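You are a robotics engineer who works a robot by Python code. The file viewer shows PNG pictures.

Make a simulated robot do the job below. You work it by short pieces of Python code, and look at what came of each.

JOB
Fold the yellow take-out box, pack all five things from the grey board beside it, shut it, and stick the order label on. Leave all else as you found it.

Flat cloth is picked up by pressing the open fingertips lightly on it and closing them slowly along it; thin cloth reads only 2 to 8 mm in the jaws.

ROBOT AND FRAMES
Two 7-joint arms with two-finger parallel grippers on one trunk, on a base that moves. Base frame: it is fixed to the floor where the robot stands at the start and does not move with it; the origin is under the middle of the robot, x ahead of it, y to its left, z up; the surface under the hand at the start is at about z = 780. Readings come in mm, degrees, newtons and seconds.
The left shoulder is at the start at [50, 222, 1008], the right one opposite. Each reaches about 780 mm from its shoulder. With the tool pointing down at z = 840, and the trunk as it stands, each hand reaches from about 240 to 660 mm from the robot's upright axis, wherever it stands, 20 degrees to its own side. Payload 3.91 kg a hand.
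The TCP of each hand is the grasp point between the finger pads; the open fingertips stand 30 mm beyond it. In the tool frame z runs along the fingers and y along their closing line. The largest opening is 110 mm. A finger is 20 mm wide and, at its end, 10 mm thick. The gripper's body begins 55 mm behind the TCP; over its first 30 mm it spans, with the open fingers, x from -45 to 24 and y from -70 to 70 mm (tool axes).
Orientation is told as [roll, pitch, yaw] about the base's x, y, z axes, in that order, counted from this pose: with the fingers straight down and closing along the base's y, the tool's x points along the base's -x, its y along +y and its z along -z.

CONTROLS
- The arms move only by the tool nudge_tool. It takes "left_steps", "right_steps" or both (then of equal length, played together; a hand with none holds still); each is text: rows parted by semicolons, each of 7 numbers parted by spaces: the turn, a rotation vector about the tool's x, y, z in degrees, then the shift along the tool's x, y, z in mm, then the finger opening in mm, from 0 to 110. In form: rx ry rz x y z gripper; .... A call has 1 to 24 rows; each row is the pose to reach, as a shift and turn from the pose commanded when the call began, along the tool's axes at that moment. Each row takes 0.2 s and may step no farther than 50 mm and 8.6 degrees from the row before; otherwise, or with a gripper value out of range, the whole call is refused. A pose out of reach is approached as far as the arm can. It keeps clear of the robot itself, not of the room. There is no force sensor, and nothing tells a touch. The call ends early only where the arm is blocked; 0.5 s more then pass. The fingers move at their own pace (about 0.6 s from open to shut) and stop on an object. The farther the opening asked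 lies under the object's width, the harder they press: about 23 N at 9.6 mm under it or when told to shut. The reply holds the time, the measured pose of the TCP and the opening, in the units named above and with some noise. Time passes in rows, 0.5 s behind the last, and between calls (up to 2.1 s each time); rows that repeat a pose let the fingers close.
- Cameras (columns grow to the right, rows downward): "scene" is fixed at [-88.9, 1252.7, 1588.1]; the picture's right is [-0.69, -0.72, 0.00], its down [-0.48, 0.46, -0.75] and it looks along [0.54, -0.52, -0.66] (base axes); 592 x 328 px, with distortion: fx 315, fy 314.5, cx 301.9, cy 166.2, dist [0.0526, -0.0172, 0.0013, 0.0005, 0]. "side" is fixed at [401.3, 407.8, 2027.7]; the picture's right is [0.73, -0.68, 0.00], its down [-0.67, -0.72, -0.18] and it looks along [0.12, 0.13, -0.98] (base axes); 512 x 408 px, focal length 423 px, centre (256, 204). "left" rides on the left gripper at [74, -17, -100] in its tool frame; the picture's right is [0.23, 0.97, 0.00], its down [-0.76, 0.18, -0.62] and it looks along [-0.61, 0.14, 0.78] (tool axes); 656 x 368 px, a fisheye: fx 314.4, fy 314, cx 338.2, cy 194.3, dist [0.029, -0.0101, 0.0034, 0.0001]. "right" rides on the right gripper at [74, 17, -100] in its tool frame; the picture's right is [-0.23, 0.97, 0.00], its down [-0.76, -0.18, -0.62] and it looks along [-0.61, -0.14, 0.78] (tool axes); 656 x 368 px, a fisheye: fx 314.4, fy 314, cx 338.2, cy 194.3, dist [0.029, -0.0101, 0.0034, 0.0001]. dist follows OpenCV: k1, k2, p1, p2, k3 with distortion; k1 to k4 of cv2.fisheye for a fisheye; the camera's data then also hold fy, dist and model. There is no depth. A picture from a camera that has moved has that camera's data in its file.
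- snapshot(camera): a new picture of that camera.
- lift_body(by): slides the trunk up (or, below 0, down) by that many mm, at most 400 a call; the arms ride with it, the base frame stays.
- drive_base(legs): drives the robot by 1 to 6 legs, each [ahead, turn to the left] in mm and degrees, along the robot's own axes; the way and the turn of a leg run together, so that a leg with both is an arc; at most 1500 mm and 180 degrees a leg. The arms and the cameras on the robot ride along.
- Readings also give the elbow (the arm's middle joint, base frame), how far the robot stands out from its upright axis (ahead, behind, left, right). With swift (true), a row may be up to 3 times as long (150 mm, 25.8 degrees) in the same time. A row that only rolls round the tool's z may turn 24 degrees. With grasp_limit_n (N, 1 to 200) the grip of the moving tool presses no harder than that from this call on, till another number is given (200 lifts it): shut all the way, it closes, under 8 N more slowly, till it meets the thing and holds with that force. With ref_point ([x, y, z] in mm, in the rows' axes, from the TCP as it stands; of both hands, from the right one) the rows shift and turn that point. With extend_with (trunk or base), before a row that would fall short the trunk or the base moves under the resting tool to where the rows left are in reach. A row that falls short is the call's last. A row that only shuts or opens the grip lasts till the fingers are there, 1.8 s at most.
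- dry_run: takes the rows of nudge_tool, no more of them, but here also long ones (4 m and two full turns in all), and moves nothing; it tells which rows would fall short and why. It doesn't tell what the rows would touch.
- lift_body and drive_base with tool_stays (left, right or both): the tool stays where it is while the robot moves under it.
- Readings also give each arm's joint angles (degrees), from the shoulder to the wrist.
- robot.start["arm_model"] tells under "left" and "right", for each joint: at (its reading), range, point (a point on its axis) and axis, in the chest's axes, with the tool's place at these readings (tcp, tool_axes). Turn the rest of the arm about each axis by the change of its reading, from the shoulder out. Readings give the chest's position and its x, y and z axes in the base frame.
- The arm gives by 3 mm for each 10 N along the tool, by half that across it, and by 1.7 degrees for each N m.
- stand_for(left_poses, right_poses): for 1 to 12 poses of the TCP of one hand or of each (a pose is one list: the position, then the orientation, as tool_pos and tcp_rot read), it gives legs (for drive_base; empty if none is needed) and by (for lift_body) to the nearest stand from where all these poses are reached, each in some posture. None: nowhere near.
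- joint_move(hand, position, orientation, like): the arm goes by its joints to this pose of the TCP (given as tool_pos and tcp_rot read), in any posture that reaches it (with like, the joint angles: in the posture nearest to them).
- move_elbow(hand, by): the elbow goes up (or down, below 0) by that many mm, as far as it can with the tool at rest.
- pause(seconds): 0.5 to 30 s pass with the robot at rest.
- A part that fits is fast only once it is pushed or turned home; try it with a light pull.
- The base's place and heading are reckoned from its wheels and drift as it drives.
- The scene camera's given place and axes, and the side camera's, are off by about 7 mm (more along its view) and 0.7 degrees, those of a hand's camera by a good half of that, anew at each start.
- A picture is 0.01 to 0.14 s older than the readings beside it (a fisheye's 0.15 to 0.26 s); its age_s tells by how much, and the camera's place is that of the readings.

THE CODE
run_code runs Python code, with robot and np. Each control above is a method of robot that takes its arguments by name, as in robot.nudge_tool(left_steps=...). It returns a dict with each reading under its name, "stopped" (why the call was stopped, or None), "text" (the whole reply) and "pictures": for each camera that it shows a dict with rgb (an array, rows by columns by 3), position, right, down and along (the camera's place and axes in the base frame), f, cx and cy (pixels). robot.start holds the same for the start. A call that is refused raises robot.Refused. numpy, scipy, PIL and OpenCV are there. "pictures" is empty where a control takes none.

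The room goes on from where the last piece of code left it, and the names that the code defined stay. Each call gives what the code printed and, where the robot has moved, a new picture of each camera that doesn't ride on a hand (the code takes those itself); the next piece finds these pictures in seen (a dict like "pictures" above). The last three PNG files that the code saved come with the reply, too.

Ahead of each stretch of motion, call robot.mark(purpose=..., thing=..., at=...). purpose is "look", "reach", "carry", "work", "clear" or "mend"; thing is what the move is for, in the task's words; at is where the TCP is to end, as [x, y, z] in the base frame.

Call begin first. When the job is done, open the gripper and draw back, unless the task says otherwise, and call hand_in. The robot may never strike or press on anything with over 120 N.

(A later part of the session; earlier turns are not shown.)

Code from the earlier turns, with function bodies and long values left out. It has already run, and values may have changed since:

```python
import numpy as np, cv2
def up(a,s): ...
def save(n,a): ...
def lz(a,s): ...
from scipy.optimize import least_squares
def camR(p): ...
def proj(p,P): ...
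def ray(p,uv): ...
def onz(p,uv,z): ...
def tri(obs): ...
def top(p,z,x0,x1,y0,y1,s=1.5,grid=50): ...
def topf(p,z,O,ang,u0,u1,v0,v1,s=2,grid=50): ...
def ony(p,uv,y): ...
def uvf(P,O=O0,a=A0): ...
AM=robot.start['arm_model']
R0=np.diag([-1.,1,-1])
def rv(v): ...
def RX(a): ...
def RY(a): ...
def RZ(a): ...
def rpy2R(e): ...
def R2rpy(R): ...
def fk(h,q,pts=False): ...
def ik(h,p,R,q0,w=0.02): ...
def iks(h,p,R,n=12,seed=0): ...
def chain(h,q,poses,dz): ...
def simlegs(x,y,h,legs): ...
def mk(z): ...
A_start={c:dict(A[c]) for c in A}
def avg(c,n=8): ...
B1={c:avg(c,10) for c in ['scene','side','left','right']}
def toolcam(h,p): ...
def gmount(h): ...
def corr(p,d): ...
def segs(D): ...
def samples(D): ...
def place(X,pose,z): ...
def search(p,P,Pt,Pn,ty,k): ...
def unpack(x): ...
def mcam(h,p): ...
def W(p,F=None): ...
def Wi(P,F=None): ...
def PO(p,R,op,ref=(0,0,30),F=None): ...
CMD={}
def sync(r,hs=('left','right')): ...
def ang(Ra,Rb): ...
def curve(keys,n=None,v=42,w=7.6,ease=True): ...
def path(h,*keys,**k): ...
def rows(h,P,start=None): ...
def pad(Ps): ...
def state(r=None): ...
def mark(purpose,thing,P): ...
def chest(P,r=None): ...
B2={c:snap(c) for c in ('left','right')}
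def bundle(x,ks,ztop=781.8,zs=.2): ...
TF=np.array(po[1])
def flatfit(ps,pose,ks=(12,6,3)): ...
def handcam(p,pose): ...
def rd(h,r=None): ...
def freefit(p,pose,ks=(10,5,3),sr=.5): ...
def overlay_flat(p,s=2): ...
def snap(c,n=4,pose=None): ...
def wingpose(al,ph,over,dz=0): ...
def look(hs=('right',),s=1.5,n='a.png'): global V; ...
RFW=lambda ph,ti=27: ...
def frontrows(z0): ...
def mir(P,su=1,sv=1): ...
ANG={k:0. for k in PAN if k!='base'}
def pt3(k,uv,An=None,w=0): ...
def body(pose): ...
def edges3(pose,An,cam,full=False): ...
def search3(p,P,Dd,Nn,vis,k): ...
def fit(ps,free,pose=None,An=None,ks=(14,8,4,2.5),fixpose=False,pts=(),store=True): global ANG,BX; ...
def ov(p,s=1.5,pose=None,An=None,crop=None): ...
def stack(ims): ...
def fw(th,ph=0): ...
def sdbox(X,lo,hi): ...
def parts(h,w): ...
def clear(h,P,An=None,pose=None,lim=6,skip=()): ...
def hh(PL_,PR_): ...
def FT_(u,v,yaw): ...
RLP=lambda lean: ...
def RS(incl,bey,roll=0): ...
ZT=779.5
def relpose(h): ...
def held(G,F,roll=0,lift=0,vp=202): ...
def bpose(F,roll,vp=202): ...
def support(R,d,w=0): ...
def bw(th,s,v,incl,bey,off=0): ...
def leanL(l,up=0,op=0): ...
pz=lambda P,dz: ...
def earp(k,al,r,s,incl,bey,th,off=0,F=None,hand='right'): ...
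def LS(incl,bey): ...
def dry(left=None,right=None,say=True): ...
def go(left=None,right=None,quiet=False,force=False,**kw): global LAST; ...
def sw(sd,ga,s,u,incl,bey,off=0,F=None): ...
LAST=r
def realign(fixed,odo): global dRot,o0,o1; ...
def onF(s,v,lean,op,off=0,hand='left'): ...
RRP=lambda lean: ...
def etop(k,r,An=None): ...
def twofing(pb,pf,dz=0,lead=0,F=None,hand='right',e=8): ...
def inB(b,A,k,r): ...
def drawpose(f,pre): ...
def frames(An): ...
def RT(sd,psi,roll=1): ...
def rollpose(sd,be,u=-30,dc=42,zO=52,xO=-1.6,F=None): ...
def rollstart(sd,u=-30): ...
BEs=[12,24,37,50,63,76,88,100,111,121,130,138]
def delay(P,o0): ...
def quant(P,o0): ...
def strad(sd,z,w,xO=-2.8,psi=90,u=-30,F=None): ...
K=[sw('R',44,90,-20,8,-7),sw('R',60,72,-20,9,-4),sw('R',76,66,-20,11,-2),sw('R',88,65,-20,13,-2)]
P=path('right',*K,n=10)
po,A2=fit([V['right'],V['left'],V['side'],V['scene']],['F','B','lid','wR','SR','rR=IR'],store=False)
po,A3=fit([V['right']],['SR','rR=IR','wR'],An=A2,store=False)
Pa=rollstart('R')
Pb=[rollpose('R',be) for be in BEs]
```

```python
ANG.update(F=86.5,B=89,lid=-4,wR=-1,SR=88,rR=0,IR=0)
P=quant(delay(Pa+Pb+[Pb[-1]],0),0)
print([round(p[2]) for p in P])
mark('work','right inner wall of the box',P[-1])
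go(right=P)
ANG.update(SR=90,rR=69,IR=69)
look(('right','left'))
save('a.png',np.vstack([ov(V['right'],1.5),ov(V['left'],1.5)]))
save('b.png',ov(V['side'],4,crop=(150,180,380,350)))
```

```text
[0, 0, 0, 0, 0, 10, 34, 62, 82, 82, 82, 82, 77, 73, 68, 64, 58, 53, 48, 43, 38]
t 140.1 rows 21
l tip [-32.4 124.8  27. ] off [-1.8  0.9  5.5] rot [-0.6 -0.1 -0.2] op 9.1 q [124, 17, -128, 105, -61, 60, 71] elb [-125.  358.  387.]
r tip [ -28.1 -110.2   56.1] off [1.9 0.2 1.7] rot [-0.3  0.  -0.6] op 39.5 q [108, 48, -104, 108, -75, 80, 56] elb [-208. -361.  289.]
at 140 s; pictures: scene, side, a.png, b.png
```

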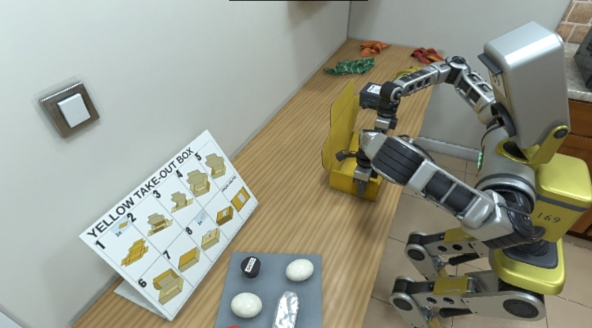

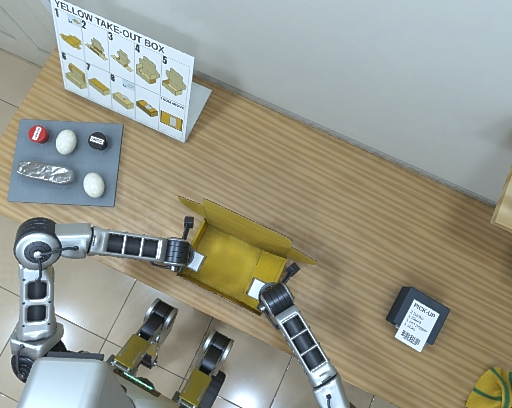

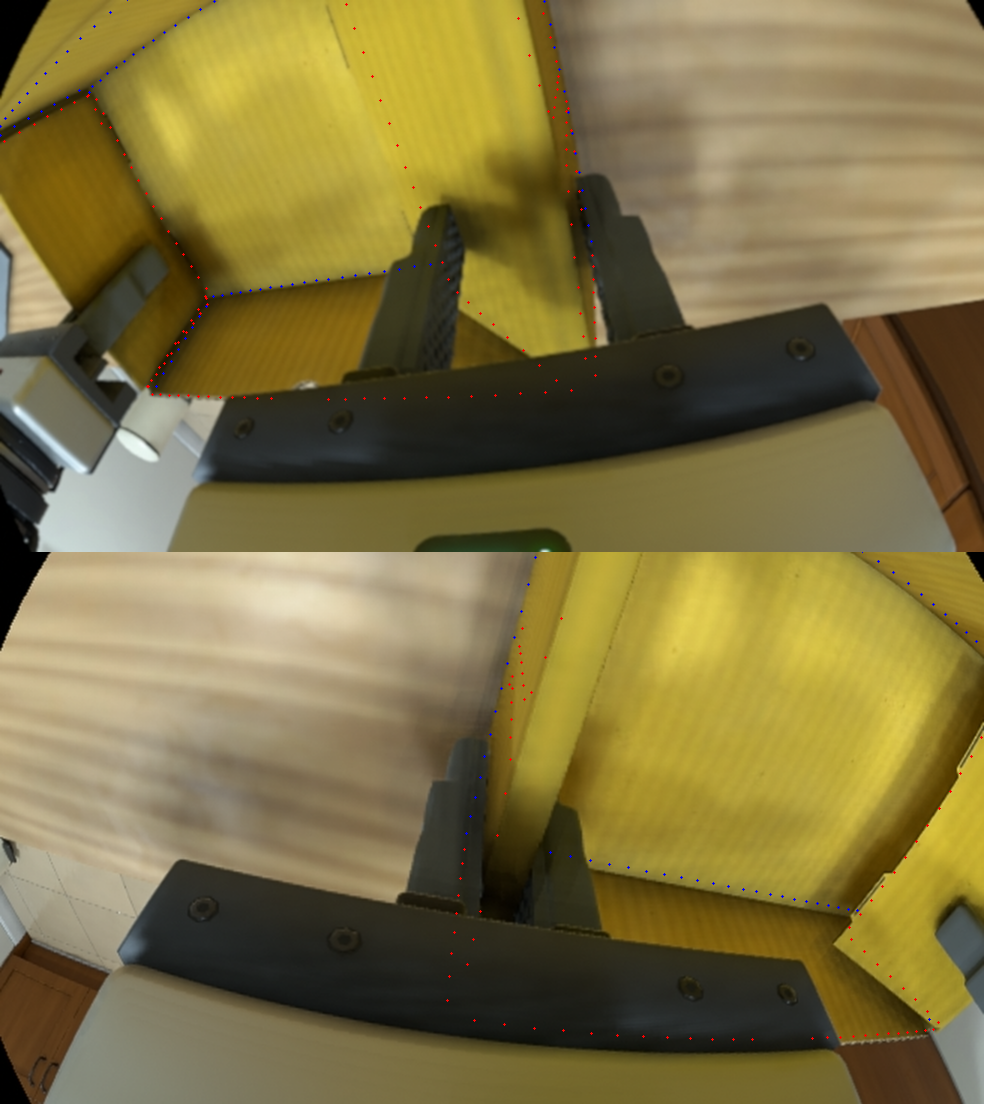

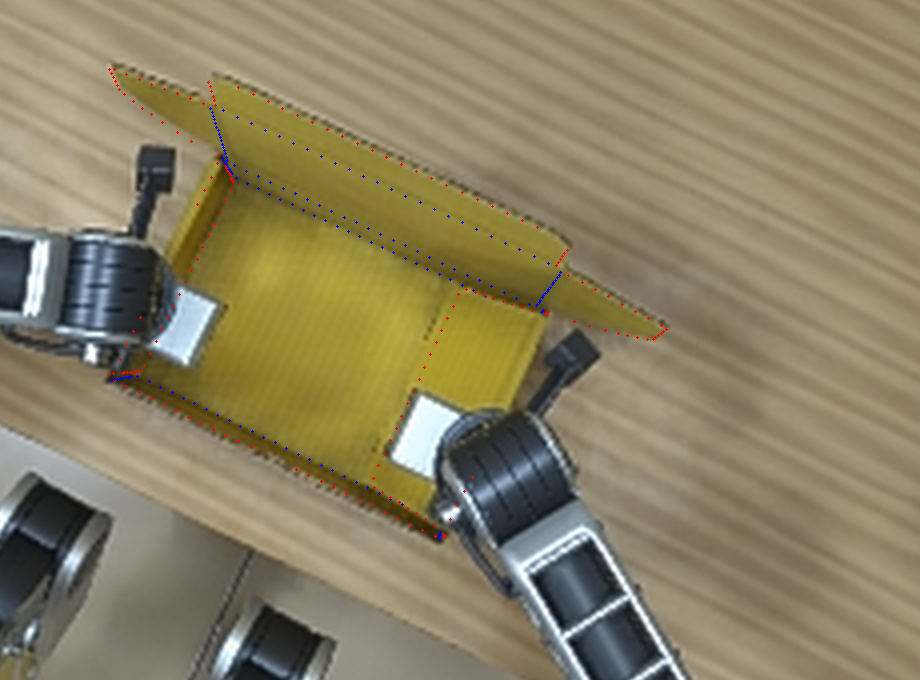

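```python
P=path('right',strad('R',44,38.3),strad('R',16,38.3),n=5)
P2=[strad('R',z,w) for z,w in ((16,32),(16.5,26),(17,21),(17.5,16),(18,11),(18,7.5))]
P=P+quant(delay(P2+[P2[-1]],38.3),38.3)
for p in P: print(Wi(p[0]+p[1]@[0,0,30]).round(1),round(p[2],1))
print(clear('right',P[4],{'rR':79,'IR':79},lim=10),clear('right',P[-1],{'rR':90,'IR':90},lim=10))
go(right=P)
ANG.update(SR=90,rR=90,IR=90)
look(('right','left'))
save('a.png',np.vstack([lz(V['right']['rgb'],1.5),lz(V['left']['rgb'],1.5)]))
save('b.png',lz(V['left']['rgb'][60:330,480:656],4))
```

```text
[ -30.  -110.6   53.4] 38.3
[ -30.  -111.1   49.1] 38.3
[ -30.  -111.3   42.1] 38.3
[ -30.  -111.3   25.6] 38.3
[ -30.  -111.3   16. ] 38.3
[ -30.  -114.4   16. ] 38.3
[ -30.  -117.4   16.5] 32.0
[ -30.  -119.9   17. ] 26.0
[ -30.  -122.4   17.5] 21.0
[ -30.  -124.9   18. ] 16.0
[ -30.  -126.7   18. ] 11.0
[ -30.  -126.7   18. ] 7.5
['f+tip/eFR 2', 'f+/eFR 1', 'f-tip/IR -1', 'f-/IR 9'] ['f+tip/eFR 2', 'f+/eFR 1', 'f-tip/IR -4', 'f-/rR -4']
t 142.8 rows 12
l tip [-30.3 124.3  26.6] off [0.3 0.6 5.1] rot [-1.  -0.2 -0.2] op 9.1 q [124, 17, -128, 105, -61, 60, 71] elb [-129.  358.  381.]
r tip [ -31.3 -125.4   19.4] off [-1.3  1.   1.4] rot [ 0.5 -0.  -0.4] op 12.3 q [107, 46, -109, 109, -81, 80, 58] elb [-199. -353.  286.]
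at 143 s; pictures: scene, side, a.png, b.png
```

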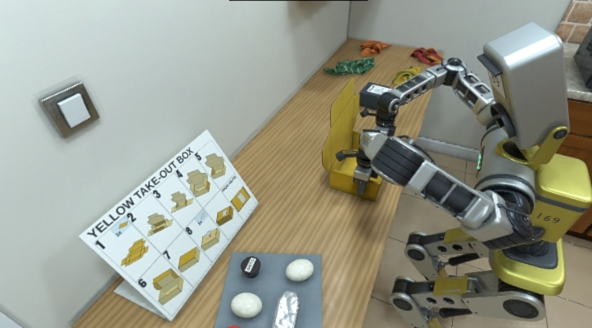

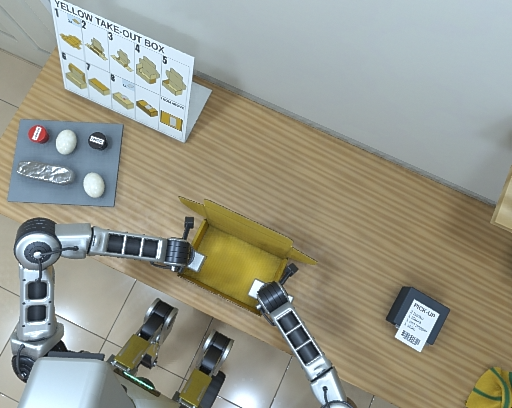

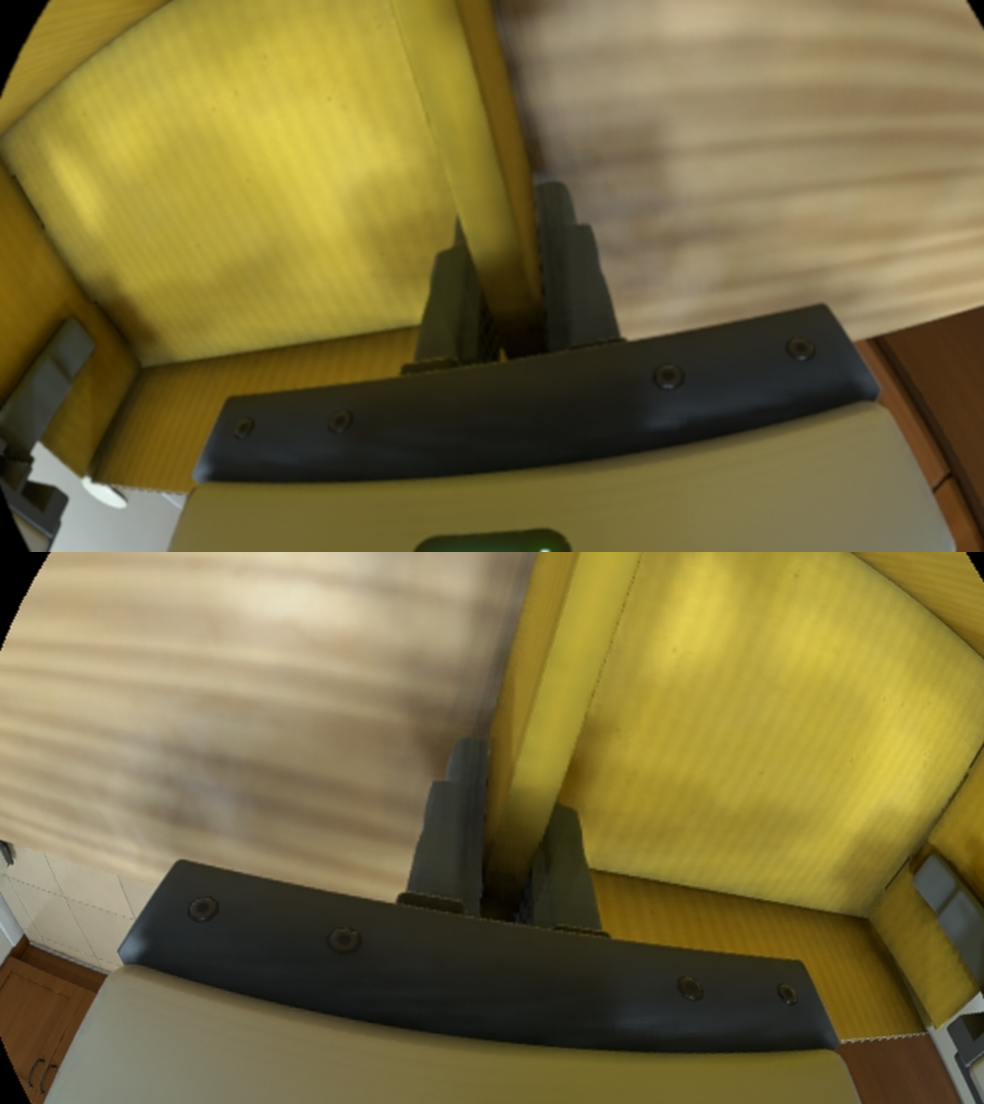

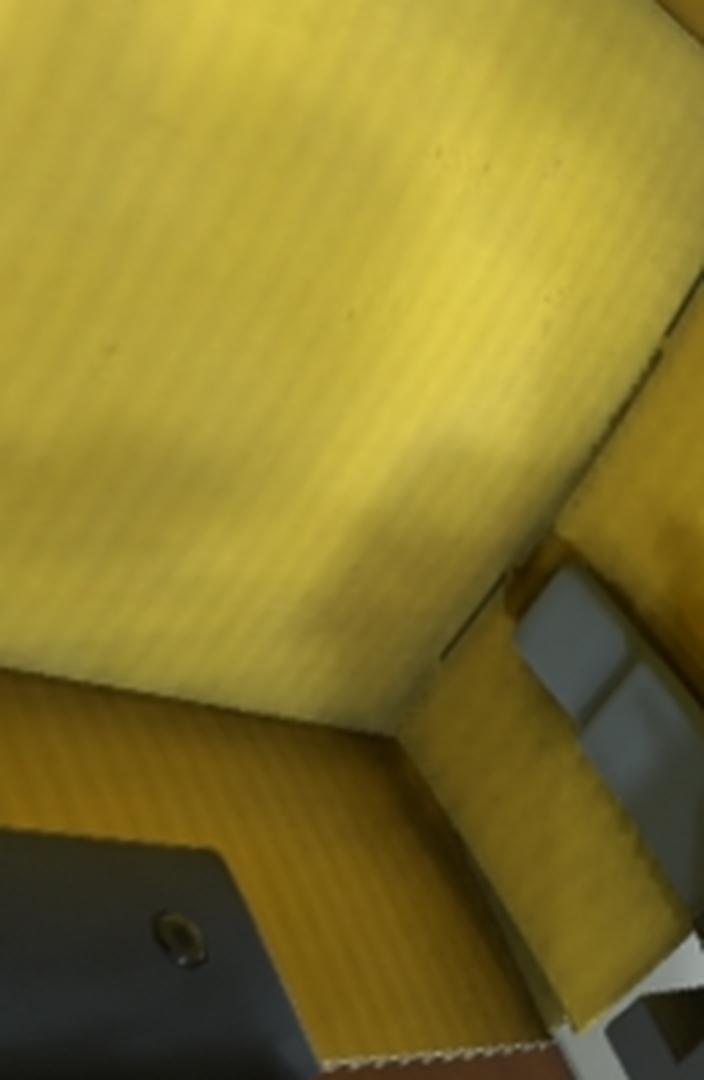

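```python
P=[PO((-30,-125.2,18.5),RT('R',92),0),PO((-30,-124.8,18.5),RT('R',94),0),PO((-30,-124.6,18),RT('R',95),0),PO((-30,-124.6,16),RT('R',95),0),PO((-30,-124.6,14),RT('R',95),0),PO((-30,-124.6,12.5),RT('R',95),0)]
go(right=P)
print(LAST['text'][:900])
V0=V
look(('right','left'))
save('b.png',np.hstack([lz(V0['left']['rgb'][100:330,530:656],4),lz(V['left']['rgb'][100:330,530:656],4)]))
save('c.png',lz(V['right']['rgb'][70:330,0:130],4))
```

```text
t 144.1 rows 6
l tip [-30.8 125.2  26.4] off [-0.3  1.2  4.9] rot [-0.5 -0.2 -0.1] op 9.1 q [124, 17, -128, 105, -61, 60, 71] elb [-129.  358.  381.]
r tip [ -29.4 -126.1   19.8] off [ 0.6 -2.7  7.4] rot [ 2.3 -0.  -0.5] op 11.2 q [107, 43, -110, 108, -82, 81, 60] elb [-190. -345.  291.]
time_s: 144.1
left_tool_pos: [314.3, 587.3, 835.9]
left_tcp_rot: [-0.5, 0.2, -159.0]
left_opening: 9.1
left_joint angles: [124.2, 17.4, -128.0, 104.6, -60.9, 60.4, 70.9]
left_elbow: [138.2, 768.9, 1160.7]
right_tool_pos: [406.6, 355.4, 829.3]
right_tcp_rot: [2.7, 0.0, -159.2]
right_opening: 11.2
right_joint angles: [107.1, 43.3, -109.5, 108.2, -81.8, 81.4, 59.5]
right_elbow: [337.0, 91.6, 1070.2]
right joints allow a turn about the tool's z of: [110.0, -230.0]
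trunk travel left (down, up): [-249.0, 233.0]
robot x, y, heading: [-51.9, 396.2, 18.2]
stands out: [522.0, 293.0, 361.0, 481.0]
chest position: [-51.3, 395.0, 1007.8]
chest axes: [[0.95, 0.3123, 0.0016], [-0.3124, 0.95, 0.0006], [-0.0013, -0.0011, 1.0]]
at 144 s; pictures: scene, side, a.png, b.png, c.png
```

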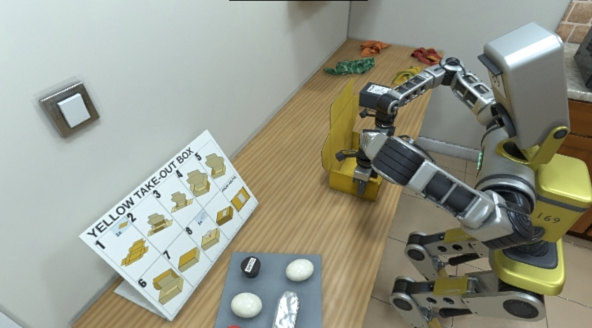

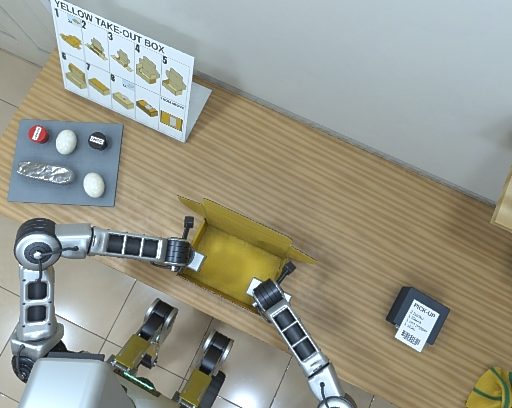

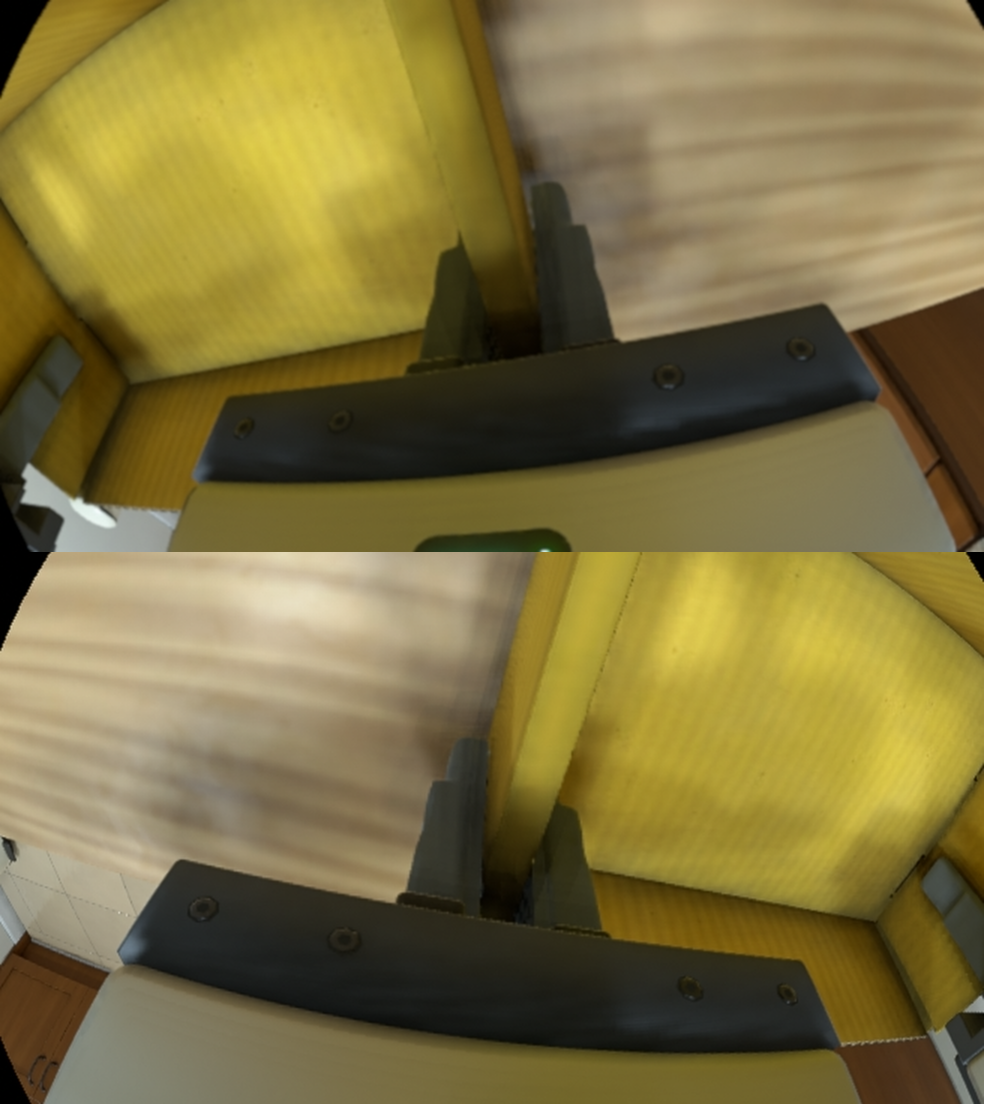

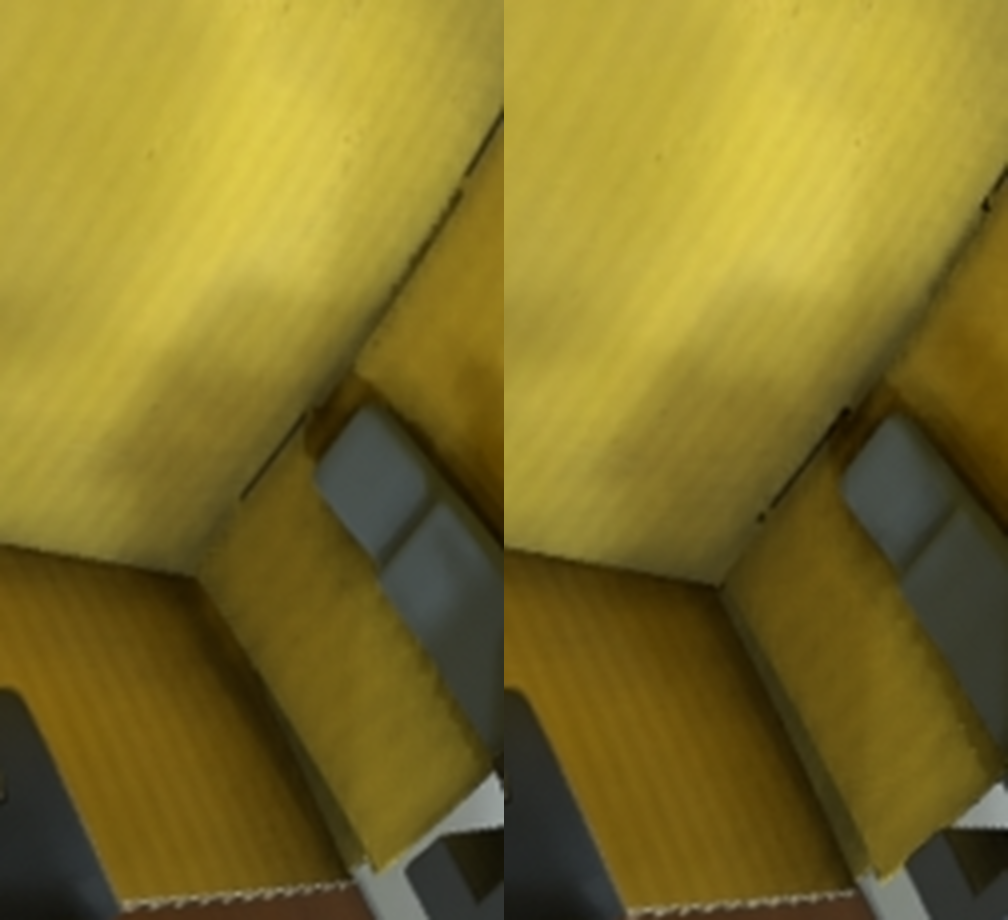

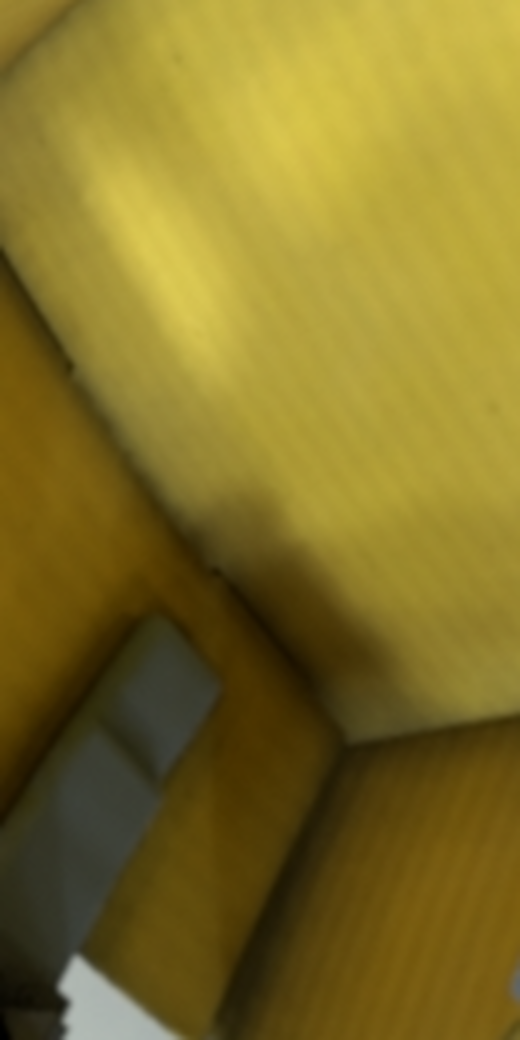

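```python
S1={c:snap(c,8) for c in ('side','scene')}
def cropat(p,P,r=70,s=4):
    u=proj(p,P)[0];x0=int(max(0,u[0]-r));y0=int(max(0,u[1]-r));im=p['rgb'][y0:int(u[1]+r),x0:int(u[0]+r)]
    print(p['name'],x0,y0,im.shape,Wi(p['position'],TF).round())
    return lz(im,s)
Cb=W((10,680,30),TF)
save('a.png',stack([cropat(S1['side'],Cb,70,6)]))
save('b.png',stack([cropat(S1['scene'],Cb,75,6)]))
save('c.png',stack([lz(B1['left']['rgb'],1.2),lz(B2['left']['rgb'],1.2),lz(A_start['left']['rgb'],1.2)]))
for p in (B1['left'],B2['left'],A_start['left'],B1['right'],B2['right']): print(Wi(p['position'],TF).round(),proj(p,Cb).round())
```

```text
side 0 87 (140, 133, 3) [ -76.   10. 1244.]
scene 191 226 (102, 150, 3) [-222.  979.  805.]
[-293.  467.  402.] [[388. 224.]]
[-132.   70.  215.] [[685. 209.]]
[-265.  -69.  402.] [[692. 149.]]
[-178.  224.  318.] [[648. 156.]]
[182. -69. 239.] [[-135. -131.]]
at 144 s; pictures: a.png, b.png, c.png
```

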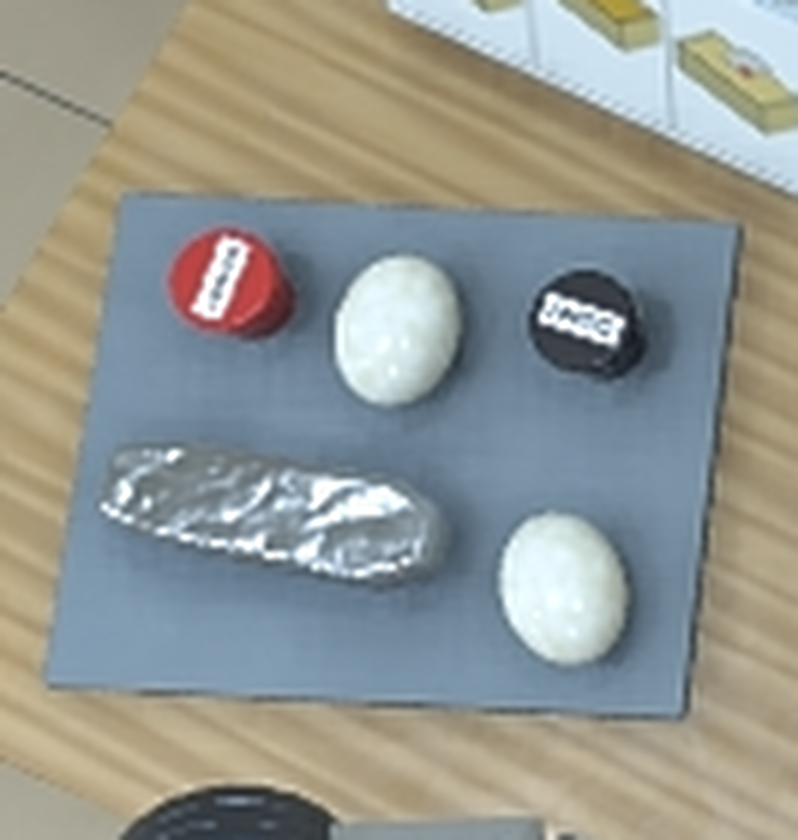

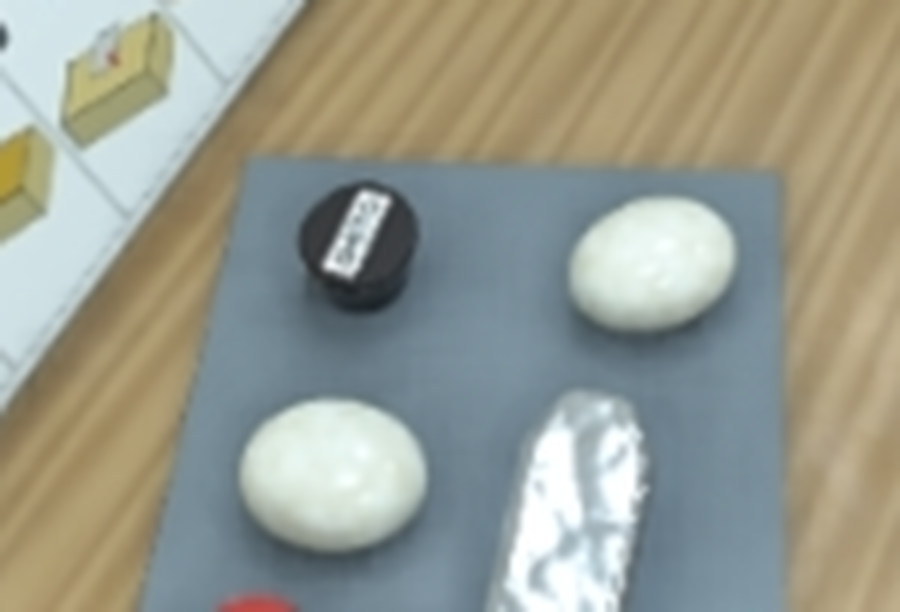

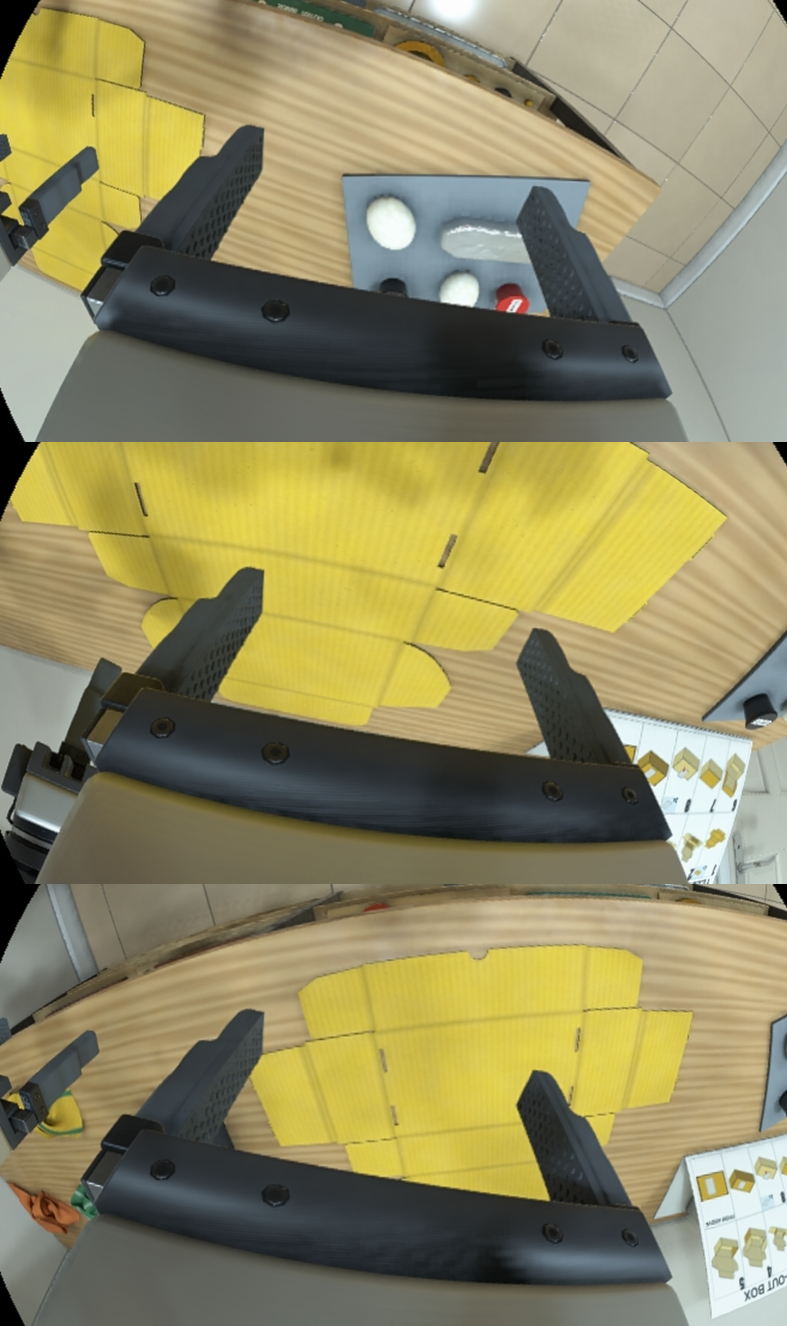

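```python
def blob(p,P,test,r=25,s=4):
    u=proj(p,P)[0];x0=int(max(0,u[0]-r));y0=int(max(0,u[1]-r));im=lz(p['rgb'][y0:int(u[1]+r),x0:int(u[0]+r)],s).astype(float)
    m=test(im).astype(np.uint8);m=cv2.morphologyEx(m,cv2.MORPH_CLOSE,np.ones((9,9),np.uint8));m=cv2.morphologyEx(m,cv2.MORPH_OPEN,np.ones((7,7),np.uint8))
    cs,_=cv2.findContours(m,cv2.RETR_EXTERNAL,cv2.CHAIN_APPROX_NONE);q=((u-[x0,y0]+.5)*s)
    c=max(cs,key=lambda c:cv2.pointPolygonTest(c,(float(q[0]),float(q[1])),True));c=cv2.convexHull(c)[:,0] if False else c[:,0]
    return (c+.5)/s-.5+[x0,y0]
white=lambda im:(im[...,0]>im[...,2]-14)&(im[...,1]>125)
def ellfit(obs,c0,fix=None):
    def f(y):
        Rm=RZ(y[3]+TF[2]);o=[]
        for p,c in obs:
            d=(ray(p,c[::4])@Rm)/y[4:7];o_=((p['position']-W(y[:3],TF))@Rm)/y[4:7];d/=np.linalg.norm(d,axis=1,keepdims=True)
            o.append((np.linalg.norm(np.cross(o_,d),axis=1)-1)*33)
        return np.concatenate(o)
    s=least_squares(f,np.r_[c0,0,40,31,30],loss='soft_l1');return s.x,np.std(s.fun)
BL={}
for n,c0 in (('b1',(-28,560,36)),('b2',(52,700,36))):
    obs=[(S1[c],blob(S1[c],W(c0,TF),white)) for c in ('side','scene')]
    y,e=ellfit(obs,c0);print(n,y.round(1),round(e,2));BL[n]=y
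px=lambda x,y,x0,y0,s=6:np.array([x/s-.5+x0,y/s-.5+y0])
sd_=lambda x,y:(S1['side'],px(x,y,0,87));sc_=lambda x,y:(S1['scene'],px(x,y,191,226))
X,e=tri([sd_(582,320),sc_(358,235)]);print('shito top',Wi(X,TF).round(1),e)
X,e=tri([sd_(740,224),sc_(247,156)]);print('board corner',Wi(X,TF).round(1),e)
X,e=tri([sd_(686,714),sc_(780,171)]);print('board corner',Wi(X,TF).round(1),e)
for z in (45,50,55): print('red top',z,Wi(onz(*sd_(224,279),ZT+z)[0],TF).round(1))
for q in ((100,505),(113,452),(190,443),(415,478),(445,530),(420,582),(380,585),(250,560),(260,452)): print(q,Wi(onz(*sd_(*q),ZT+28)[0],TF).round(1))
for q in ((560,398),(610,392),(648,470),(625,600),(488,600),(520,450)): print('sc',q,Wi(onz(*sc_(*q),ZT+28)[0],TF).round(1))
save('a.png',stack([cropat(B1['left'],Cb,110,5)]))
```

```text
b1 [-26.7 565.3  28.3 -37.7  31.1  37.5  -0. ] 4.61
b2 [ 53.8 705.7  26.3  18.4  37.3  26.3  31. ] 3.51
shito top [ 97.1 613.9  39.3] [array([-0.,  0.]), array([-0., -0.])]
board corner [182.5 583.2   5.3] [array([ 0. , -0.1]), array([0.1, 0. ])]
board corner [-55.3 483.8   5.4] [array([-0.1,  0.3]), array([-0.3, -0.1])]
red top 45 [ 38.7 781.4  45. ]
red top 50 [ 38.2 778.2  50. ]
red top 55 [ 37.8 774.9  55. ]
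(100, 505) [-87.  787.3  28. ]
(113, 452) [-61.  795.7  28. ]
(190, 443) [-40.6 763.6  28. ]
(415, 478) [ -8.2 654.   28. ]
(445, 530) [-24.9 627.3  28. ]
(420, 582) [-53.1 625.2  28. ]
(380, 585) [-62.8 642.2  28. ]
(250, 560) [-79.3 706.2  28. ]
(260, 452) [-29.7 730.   28. ]
sc (560, 398) [-17.1 638.7  28. ]
sc (610, 392) [-35.3 627.5  28. ]
sc (648, 470) [-64.  650.8  28. ]
sc (625, 600) [-77.3 700.4  28. ]
sc (488, 600) [-28.5 722.6  28. ]
sc (520, 450) [-12.1 665.4  28. ]
left 278 114 (220, 220, 3) [-293.  467.  402.]
at 144 s; pictures: a.png
```

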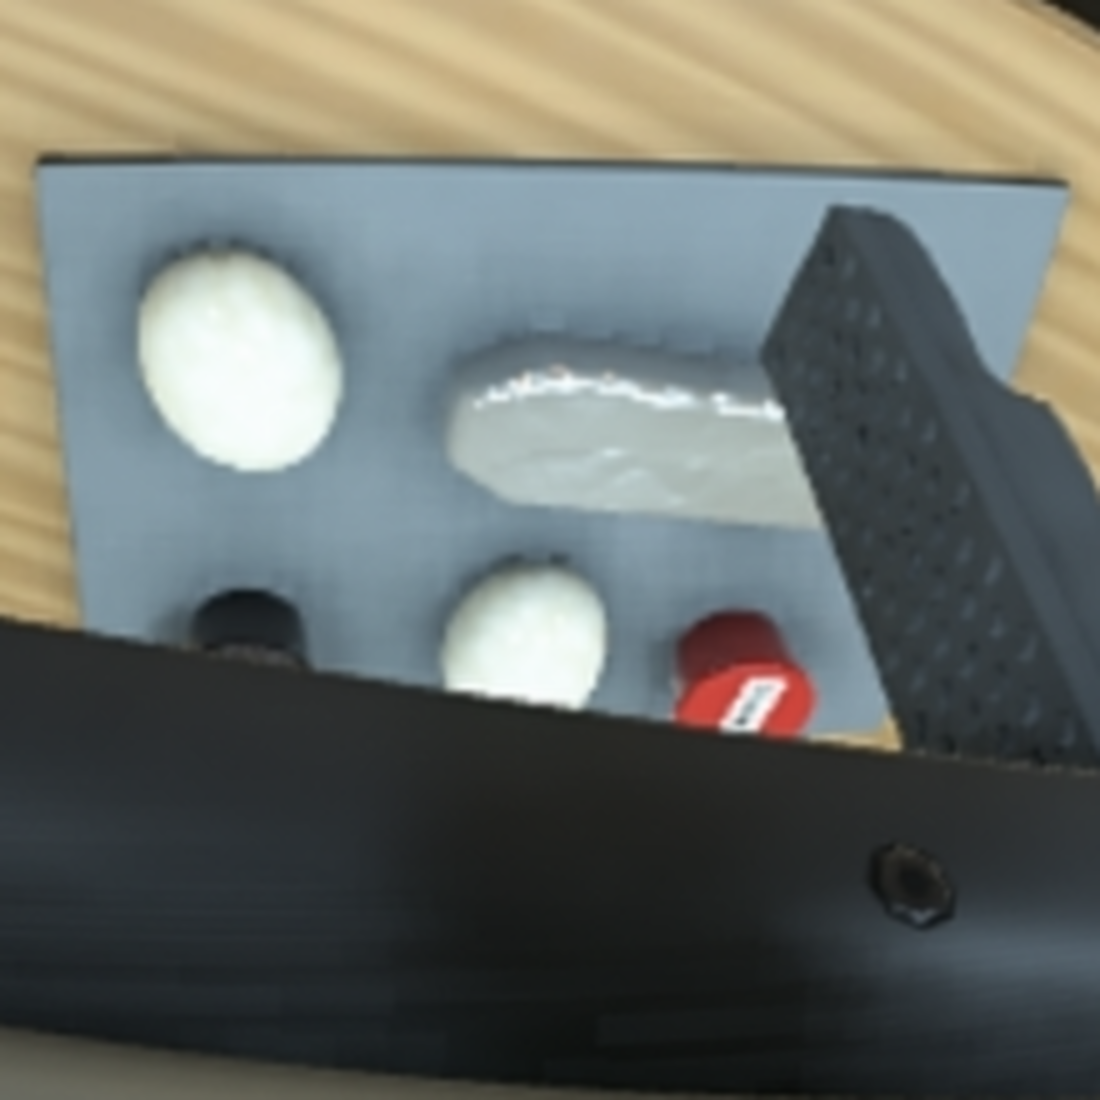

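```python
white=lambda im:(im[...,0]>150)
ims=[]
for n,c0 in (('b1',(-28,563,32)),('b2',(52,703,32))):
    obs=[(S1[c],blob(S1[c],W(c0,TF),white,r=22)) for c in ('side','scene')]
    for p,c in obs:
        x0,y0=(c.mean(0)-25).astype(int);im=lz(p['rgb'][y0:y0+50,x0:x0+50],5).copy()
        for q in c[::3]: cv2.circle(im,tuple(((q-[x0,y0]+.5)*5).astype(int).tolist()),1,(255,0,0),-1)
        ims.append(np.pad(im,((0,250-im.shape[0]),(0,250-im.shape[1]),(0,0))))
    y,e=ellfit(obs,c0);print(n,y.round(1),round(e,2));BL[n]=y
    if n=='b1':
        y,e=ellfit(obs+[(B1['left'],blob(B1['left'],W(c0,TF),lambda im:im[...,0]>170,r=35))],c0);print(n,'+B1',y.round(1),round(e,2))
save('a.png',np.hstack(ims))
b1_=lambda x,y:(B1['left'],px(x,y,278,114,5))
X,e=tri([sd_(224,279),b1_(748,708)]);print('red top',Wi(X,TF).round(1),e)
X,e=tri([sd_(686,714),sc_(780,171),b1_(38,166)]);print('corner',Wi(X,TF).round(1),e)
X,e=tri([sd_(47,686),b1_(1068,186)]);print('corner',Wi(X,TF).round(1),e)
def circ(c,r,z): t=np.radians(np.arange(0,360,10));return np.array([W((c[0]+r*np.cos(a),c[1]+r*np.sin(a),z),TF) for a in t])
def draw(p,Ls,Pc,r,s):
    u=proj(p,Pc)[0];x0=int(max(0,u[0]-r));y0=int(max(0,u[1]-r));im=lz(p['rgb'][y0:int(u[1]+r),x0:int(u[0]+r)],s).copy()
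    for L in Ls:
        for q in proj(p,L): cv2.circle(im,tuple(((q-[x0,y0]+.5)*s).astype(int).tolist()),1,(0,255,0),-1)
    return im
Ls=[circ((97,614),26,40),circ((97,614),21,6),circ((39,784.5),26,40),circ((39,784.5),21,6)]
save('b.png',stack([draw(S1['side'],Ls,W((68,700,30),TF),50,8)[200:600],draw(S1['scene'],Ls,W((68,700,30),TF),55,8),draw(B1['left'],Ls,W((68,700,30),TF),75,6)[300:600]]))
```

```text
b1 [-25.9 562.3  26.   42.8  37.8  28.1  18. ] 0.44
b1 +B1 [-24.3 559.8  29.3  44.   36.7  30.   20.5] 2.86
b2 [ 54.4 703.4  26.5  14.9  38.   27.   18.3] 0.59
red top [ 38.9 776.3  47.9] [array([1. , 0.3]), array([1.4, 0.7])]
corner [-54.9 482.9   6.3] [array([0.2, 0.3]), array([-0.4, -0.6]), array([ 1.3, -0.4])]
corner [-176.1  764.3   22.7] [array([0.7, 0.1]), array([1.1, 0.4])]
at 144 s; pictures: a.png, b.png
```

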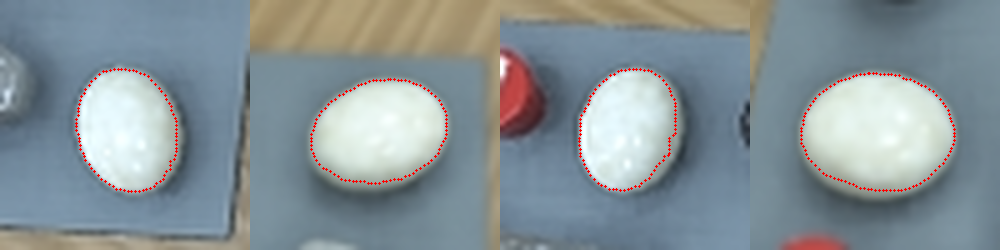

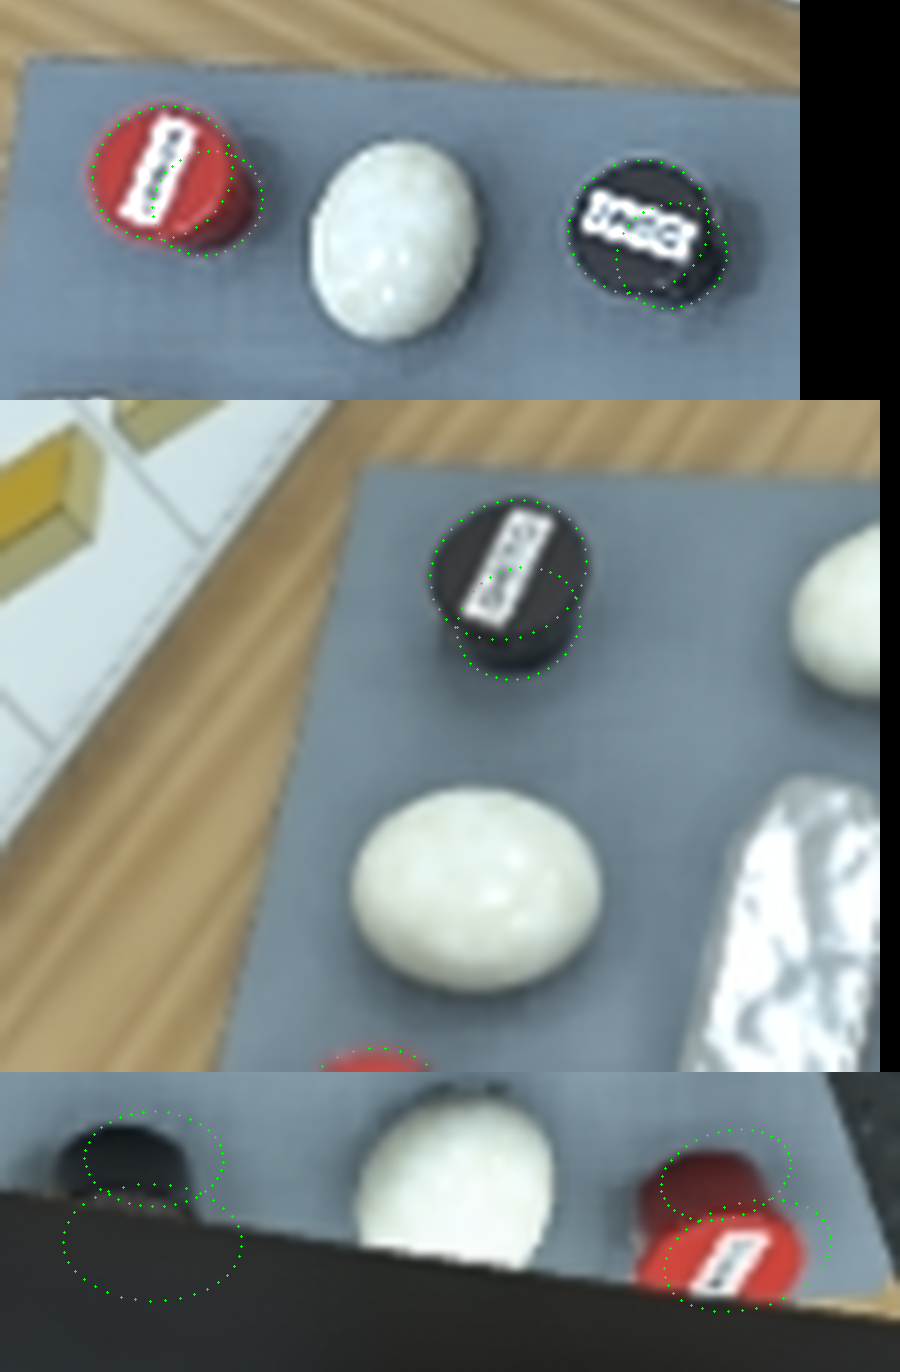

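```python
pts1=[(S1['side'],np.array([px(*q,0,87) for q in [(555,512),(600,533),(628,590),(620,636),(572,665),(525,641),(499,580),(514,530)]]).repeat(4,0)),(S1['scene'],np.array([px(*q,191,226) for q in [(675,196),(722,212),(737,255),(706,310),(640,333),(590,316),(569,272),(605,215)]]).repeat(4,0))]
pts2=[(S1['side'],np.array([px(*q,0,87) for q in [(405,255),(445,272),(462,320),(446,375),(390,407),(348,385),(335,338),(360,277)]]).repeat(4,0)),(S1['scene'],np.array([px(*q,191,226) for q in [(332,398),(400,420),(427,478),(398,530),(333,552),(268,528),(240,475),(270,418)]]).repeat(4,0))]
for n,o,c0 in (('b1',pts1,(-26,562,28)),('b2',pts2,(54,703,28))):
    y,e=ellfit(o,c0);print(n,y.round(1),round(e,2));BL[n]=y
T_,Rt_,Pj=fk('left',np.array(LAST['left_joint angles']),True);print([round(float(np.linalg.norm(T_-p))) for p in Pj],AM['left']['range'])
from scipy.optimize import minimize
th=np.radians(np.arange(0,360,15));fs=np.array([-86,-78,-63,-30,10,51,75,86.]);fw=np.array([10,20,27.5,28,26.5,22,17,12])
SH={'ball':np.c_[39.5*np.cos(th),31*np.sin(th)],'cup':np.c_[26.5*np.cos(th),26.5*np.sin(th)],'fish':np.r_[np.c_[-fs,fw],np.c_[-fs,-fw][::-1]]}
HWD={'ball':31,'cup':26.5,'fish':27.3}
Dn=np.c_[np.cos(np.radians(np.arange(0,360,5))),np.sin(np.radians(np.arange(0,360,5)))]
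def sep(A,B): return ((B@Dn.T).min(0)-(A@Dn.T).max(0)).max()
def r2(a): a=np.radians(a);return np.array([[np.cos(a),-np.sin(a)],[np.sin(a),np.cos(a)]])
def RC(phi,tau=0,sig=0): return RZ(phi)@RX(sig)@RY(-tau)@RZ(180)@R0
print(RC(0,15).round(2),RC(-90,0,10).round(2))
```

```text
b1 [-25.4 562.2  22.5  46.3  39.4  29.2  25.7] 0.38
b2 [ 55.3 702.9  21.7  15.   39.2  29.4  23.9] 0.22
[407, 426, 405, 413, 334, 190, 135] [[-66.0, 170.0], [-23.0, 147.0], [-147.0, 147.0], [2.0, 144.0], [-164.0, 164.0], [-115.0, 115.0], [-172.0, 172.0]]
[[ 0.97 -0.    0.26]
 [-0.   -1.    0.  ]
 [ 0.26 -0.   -0.97]] [[ 0.   -0.98  0.17]
 [-1.   -0.    0.  ]
 [-0.   -0.17 -0.98]]
at 144 s; pictures: none, as the robot has not moved
```

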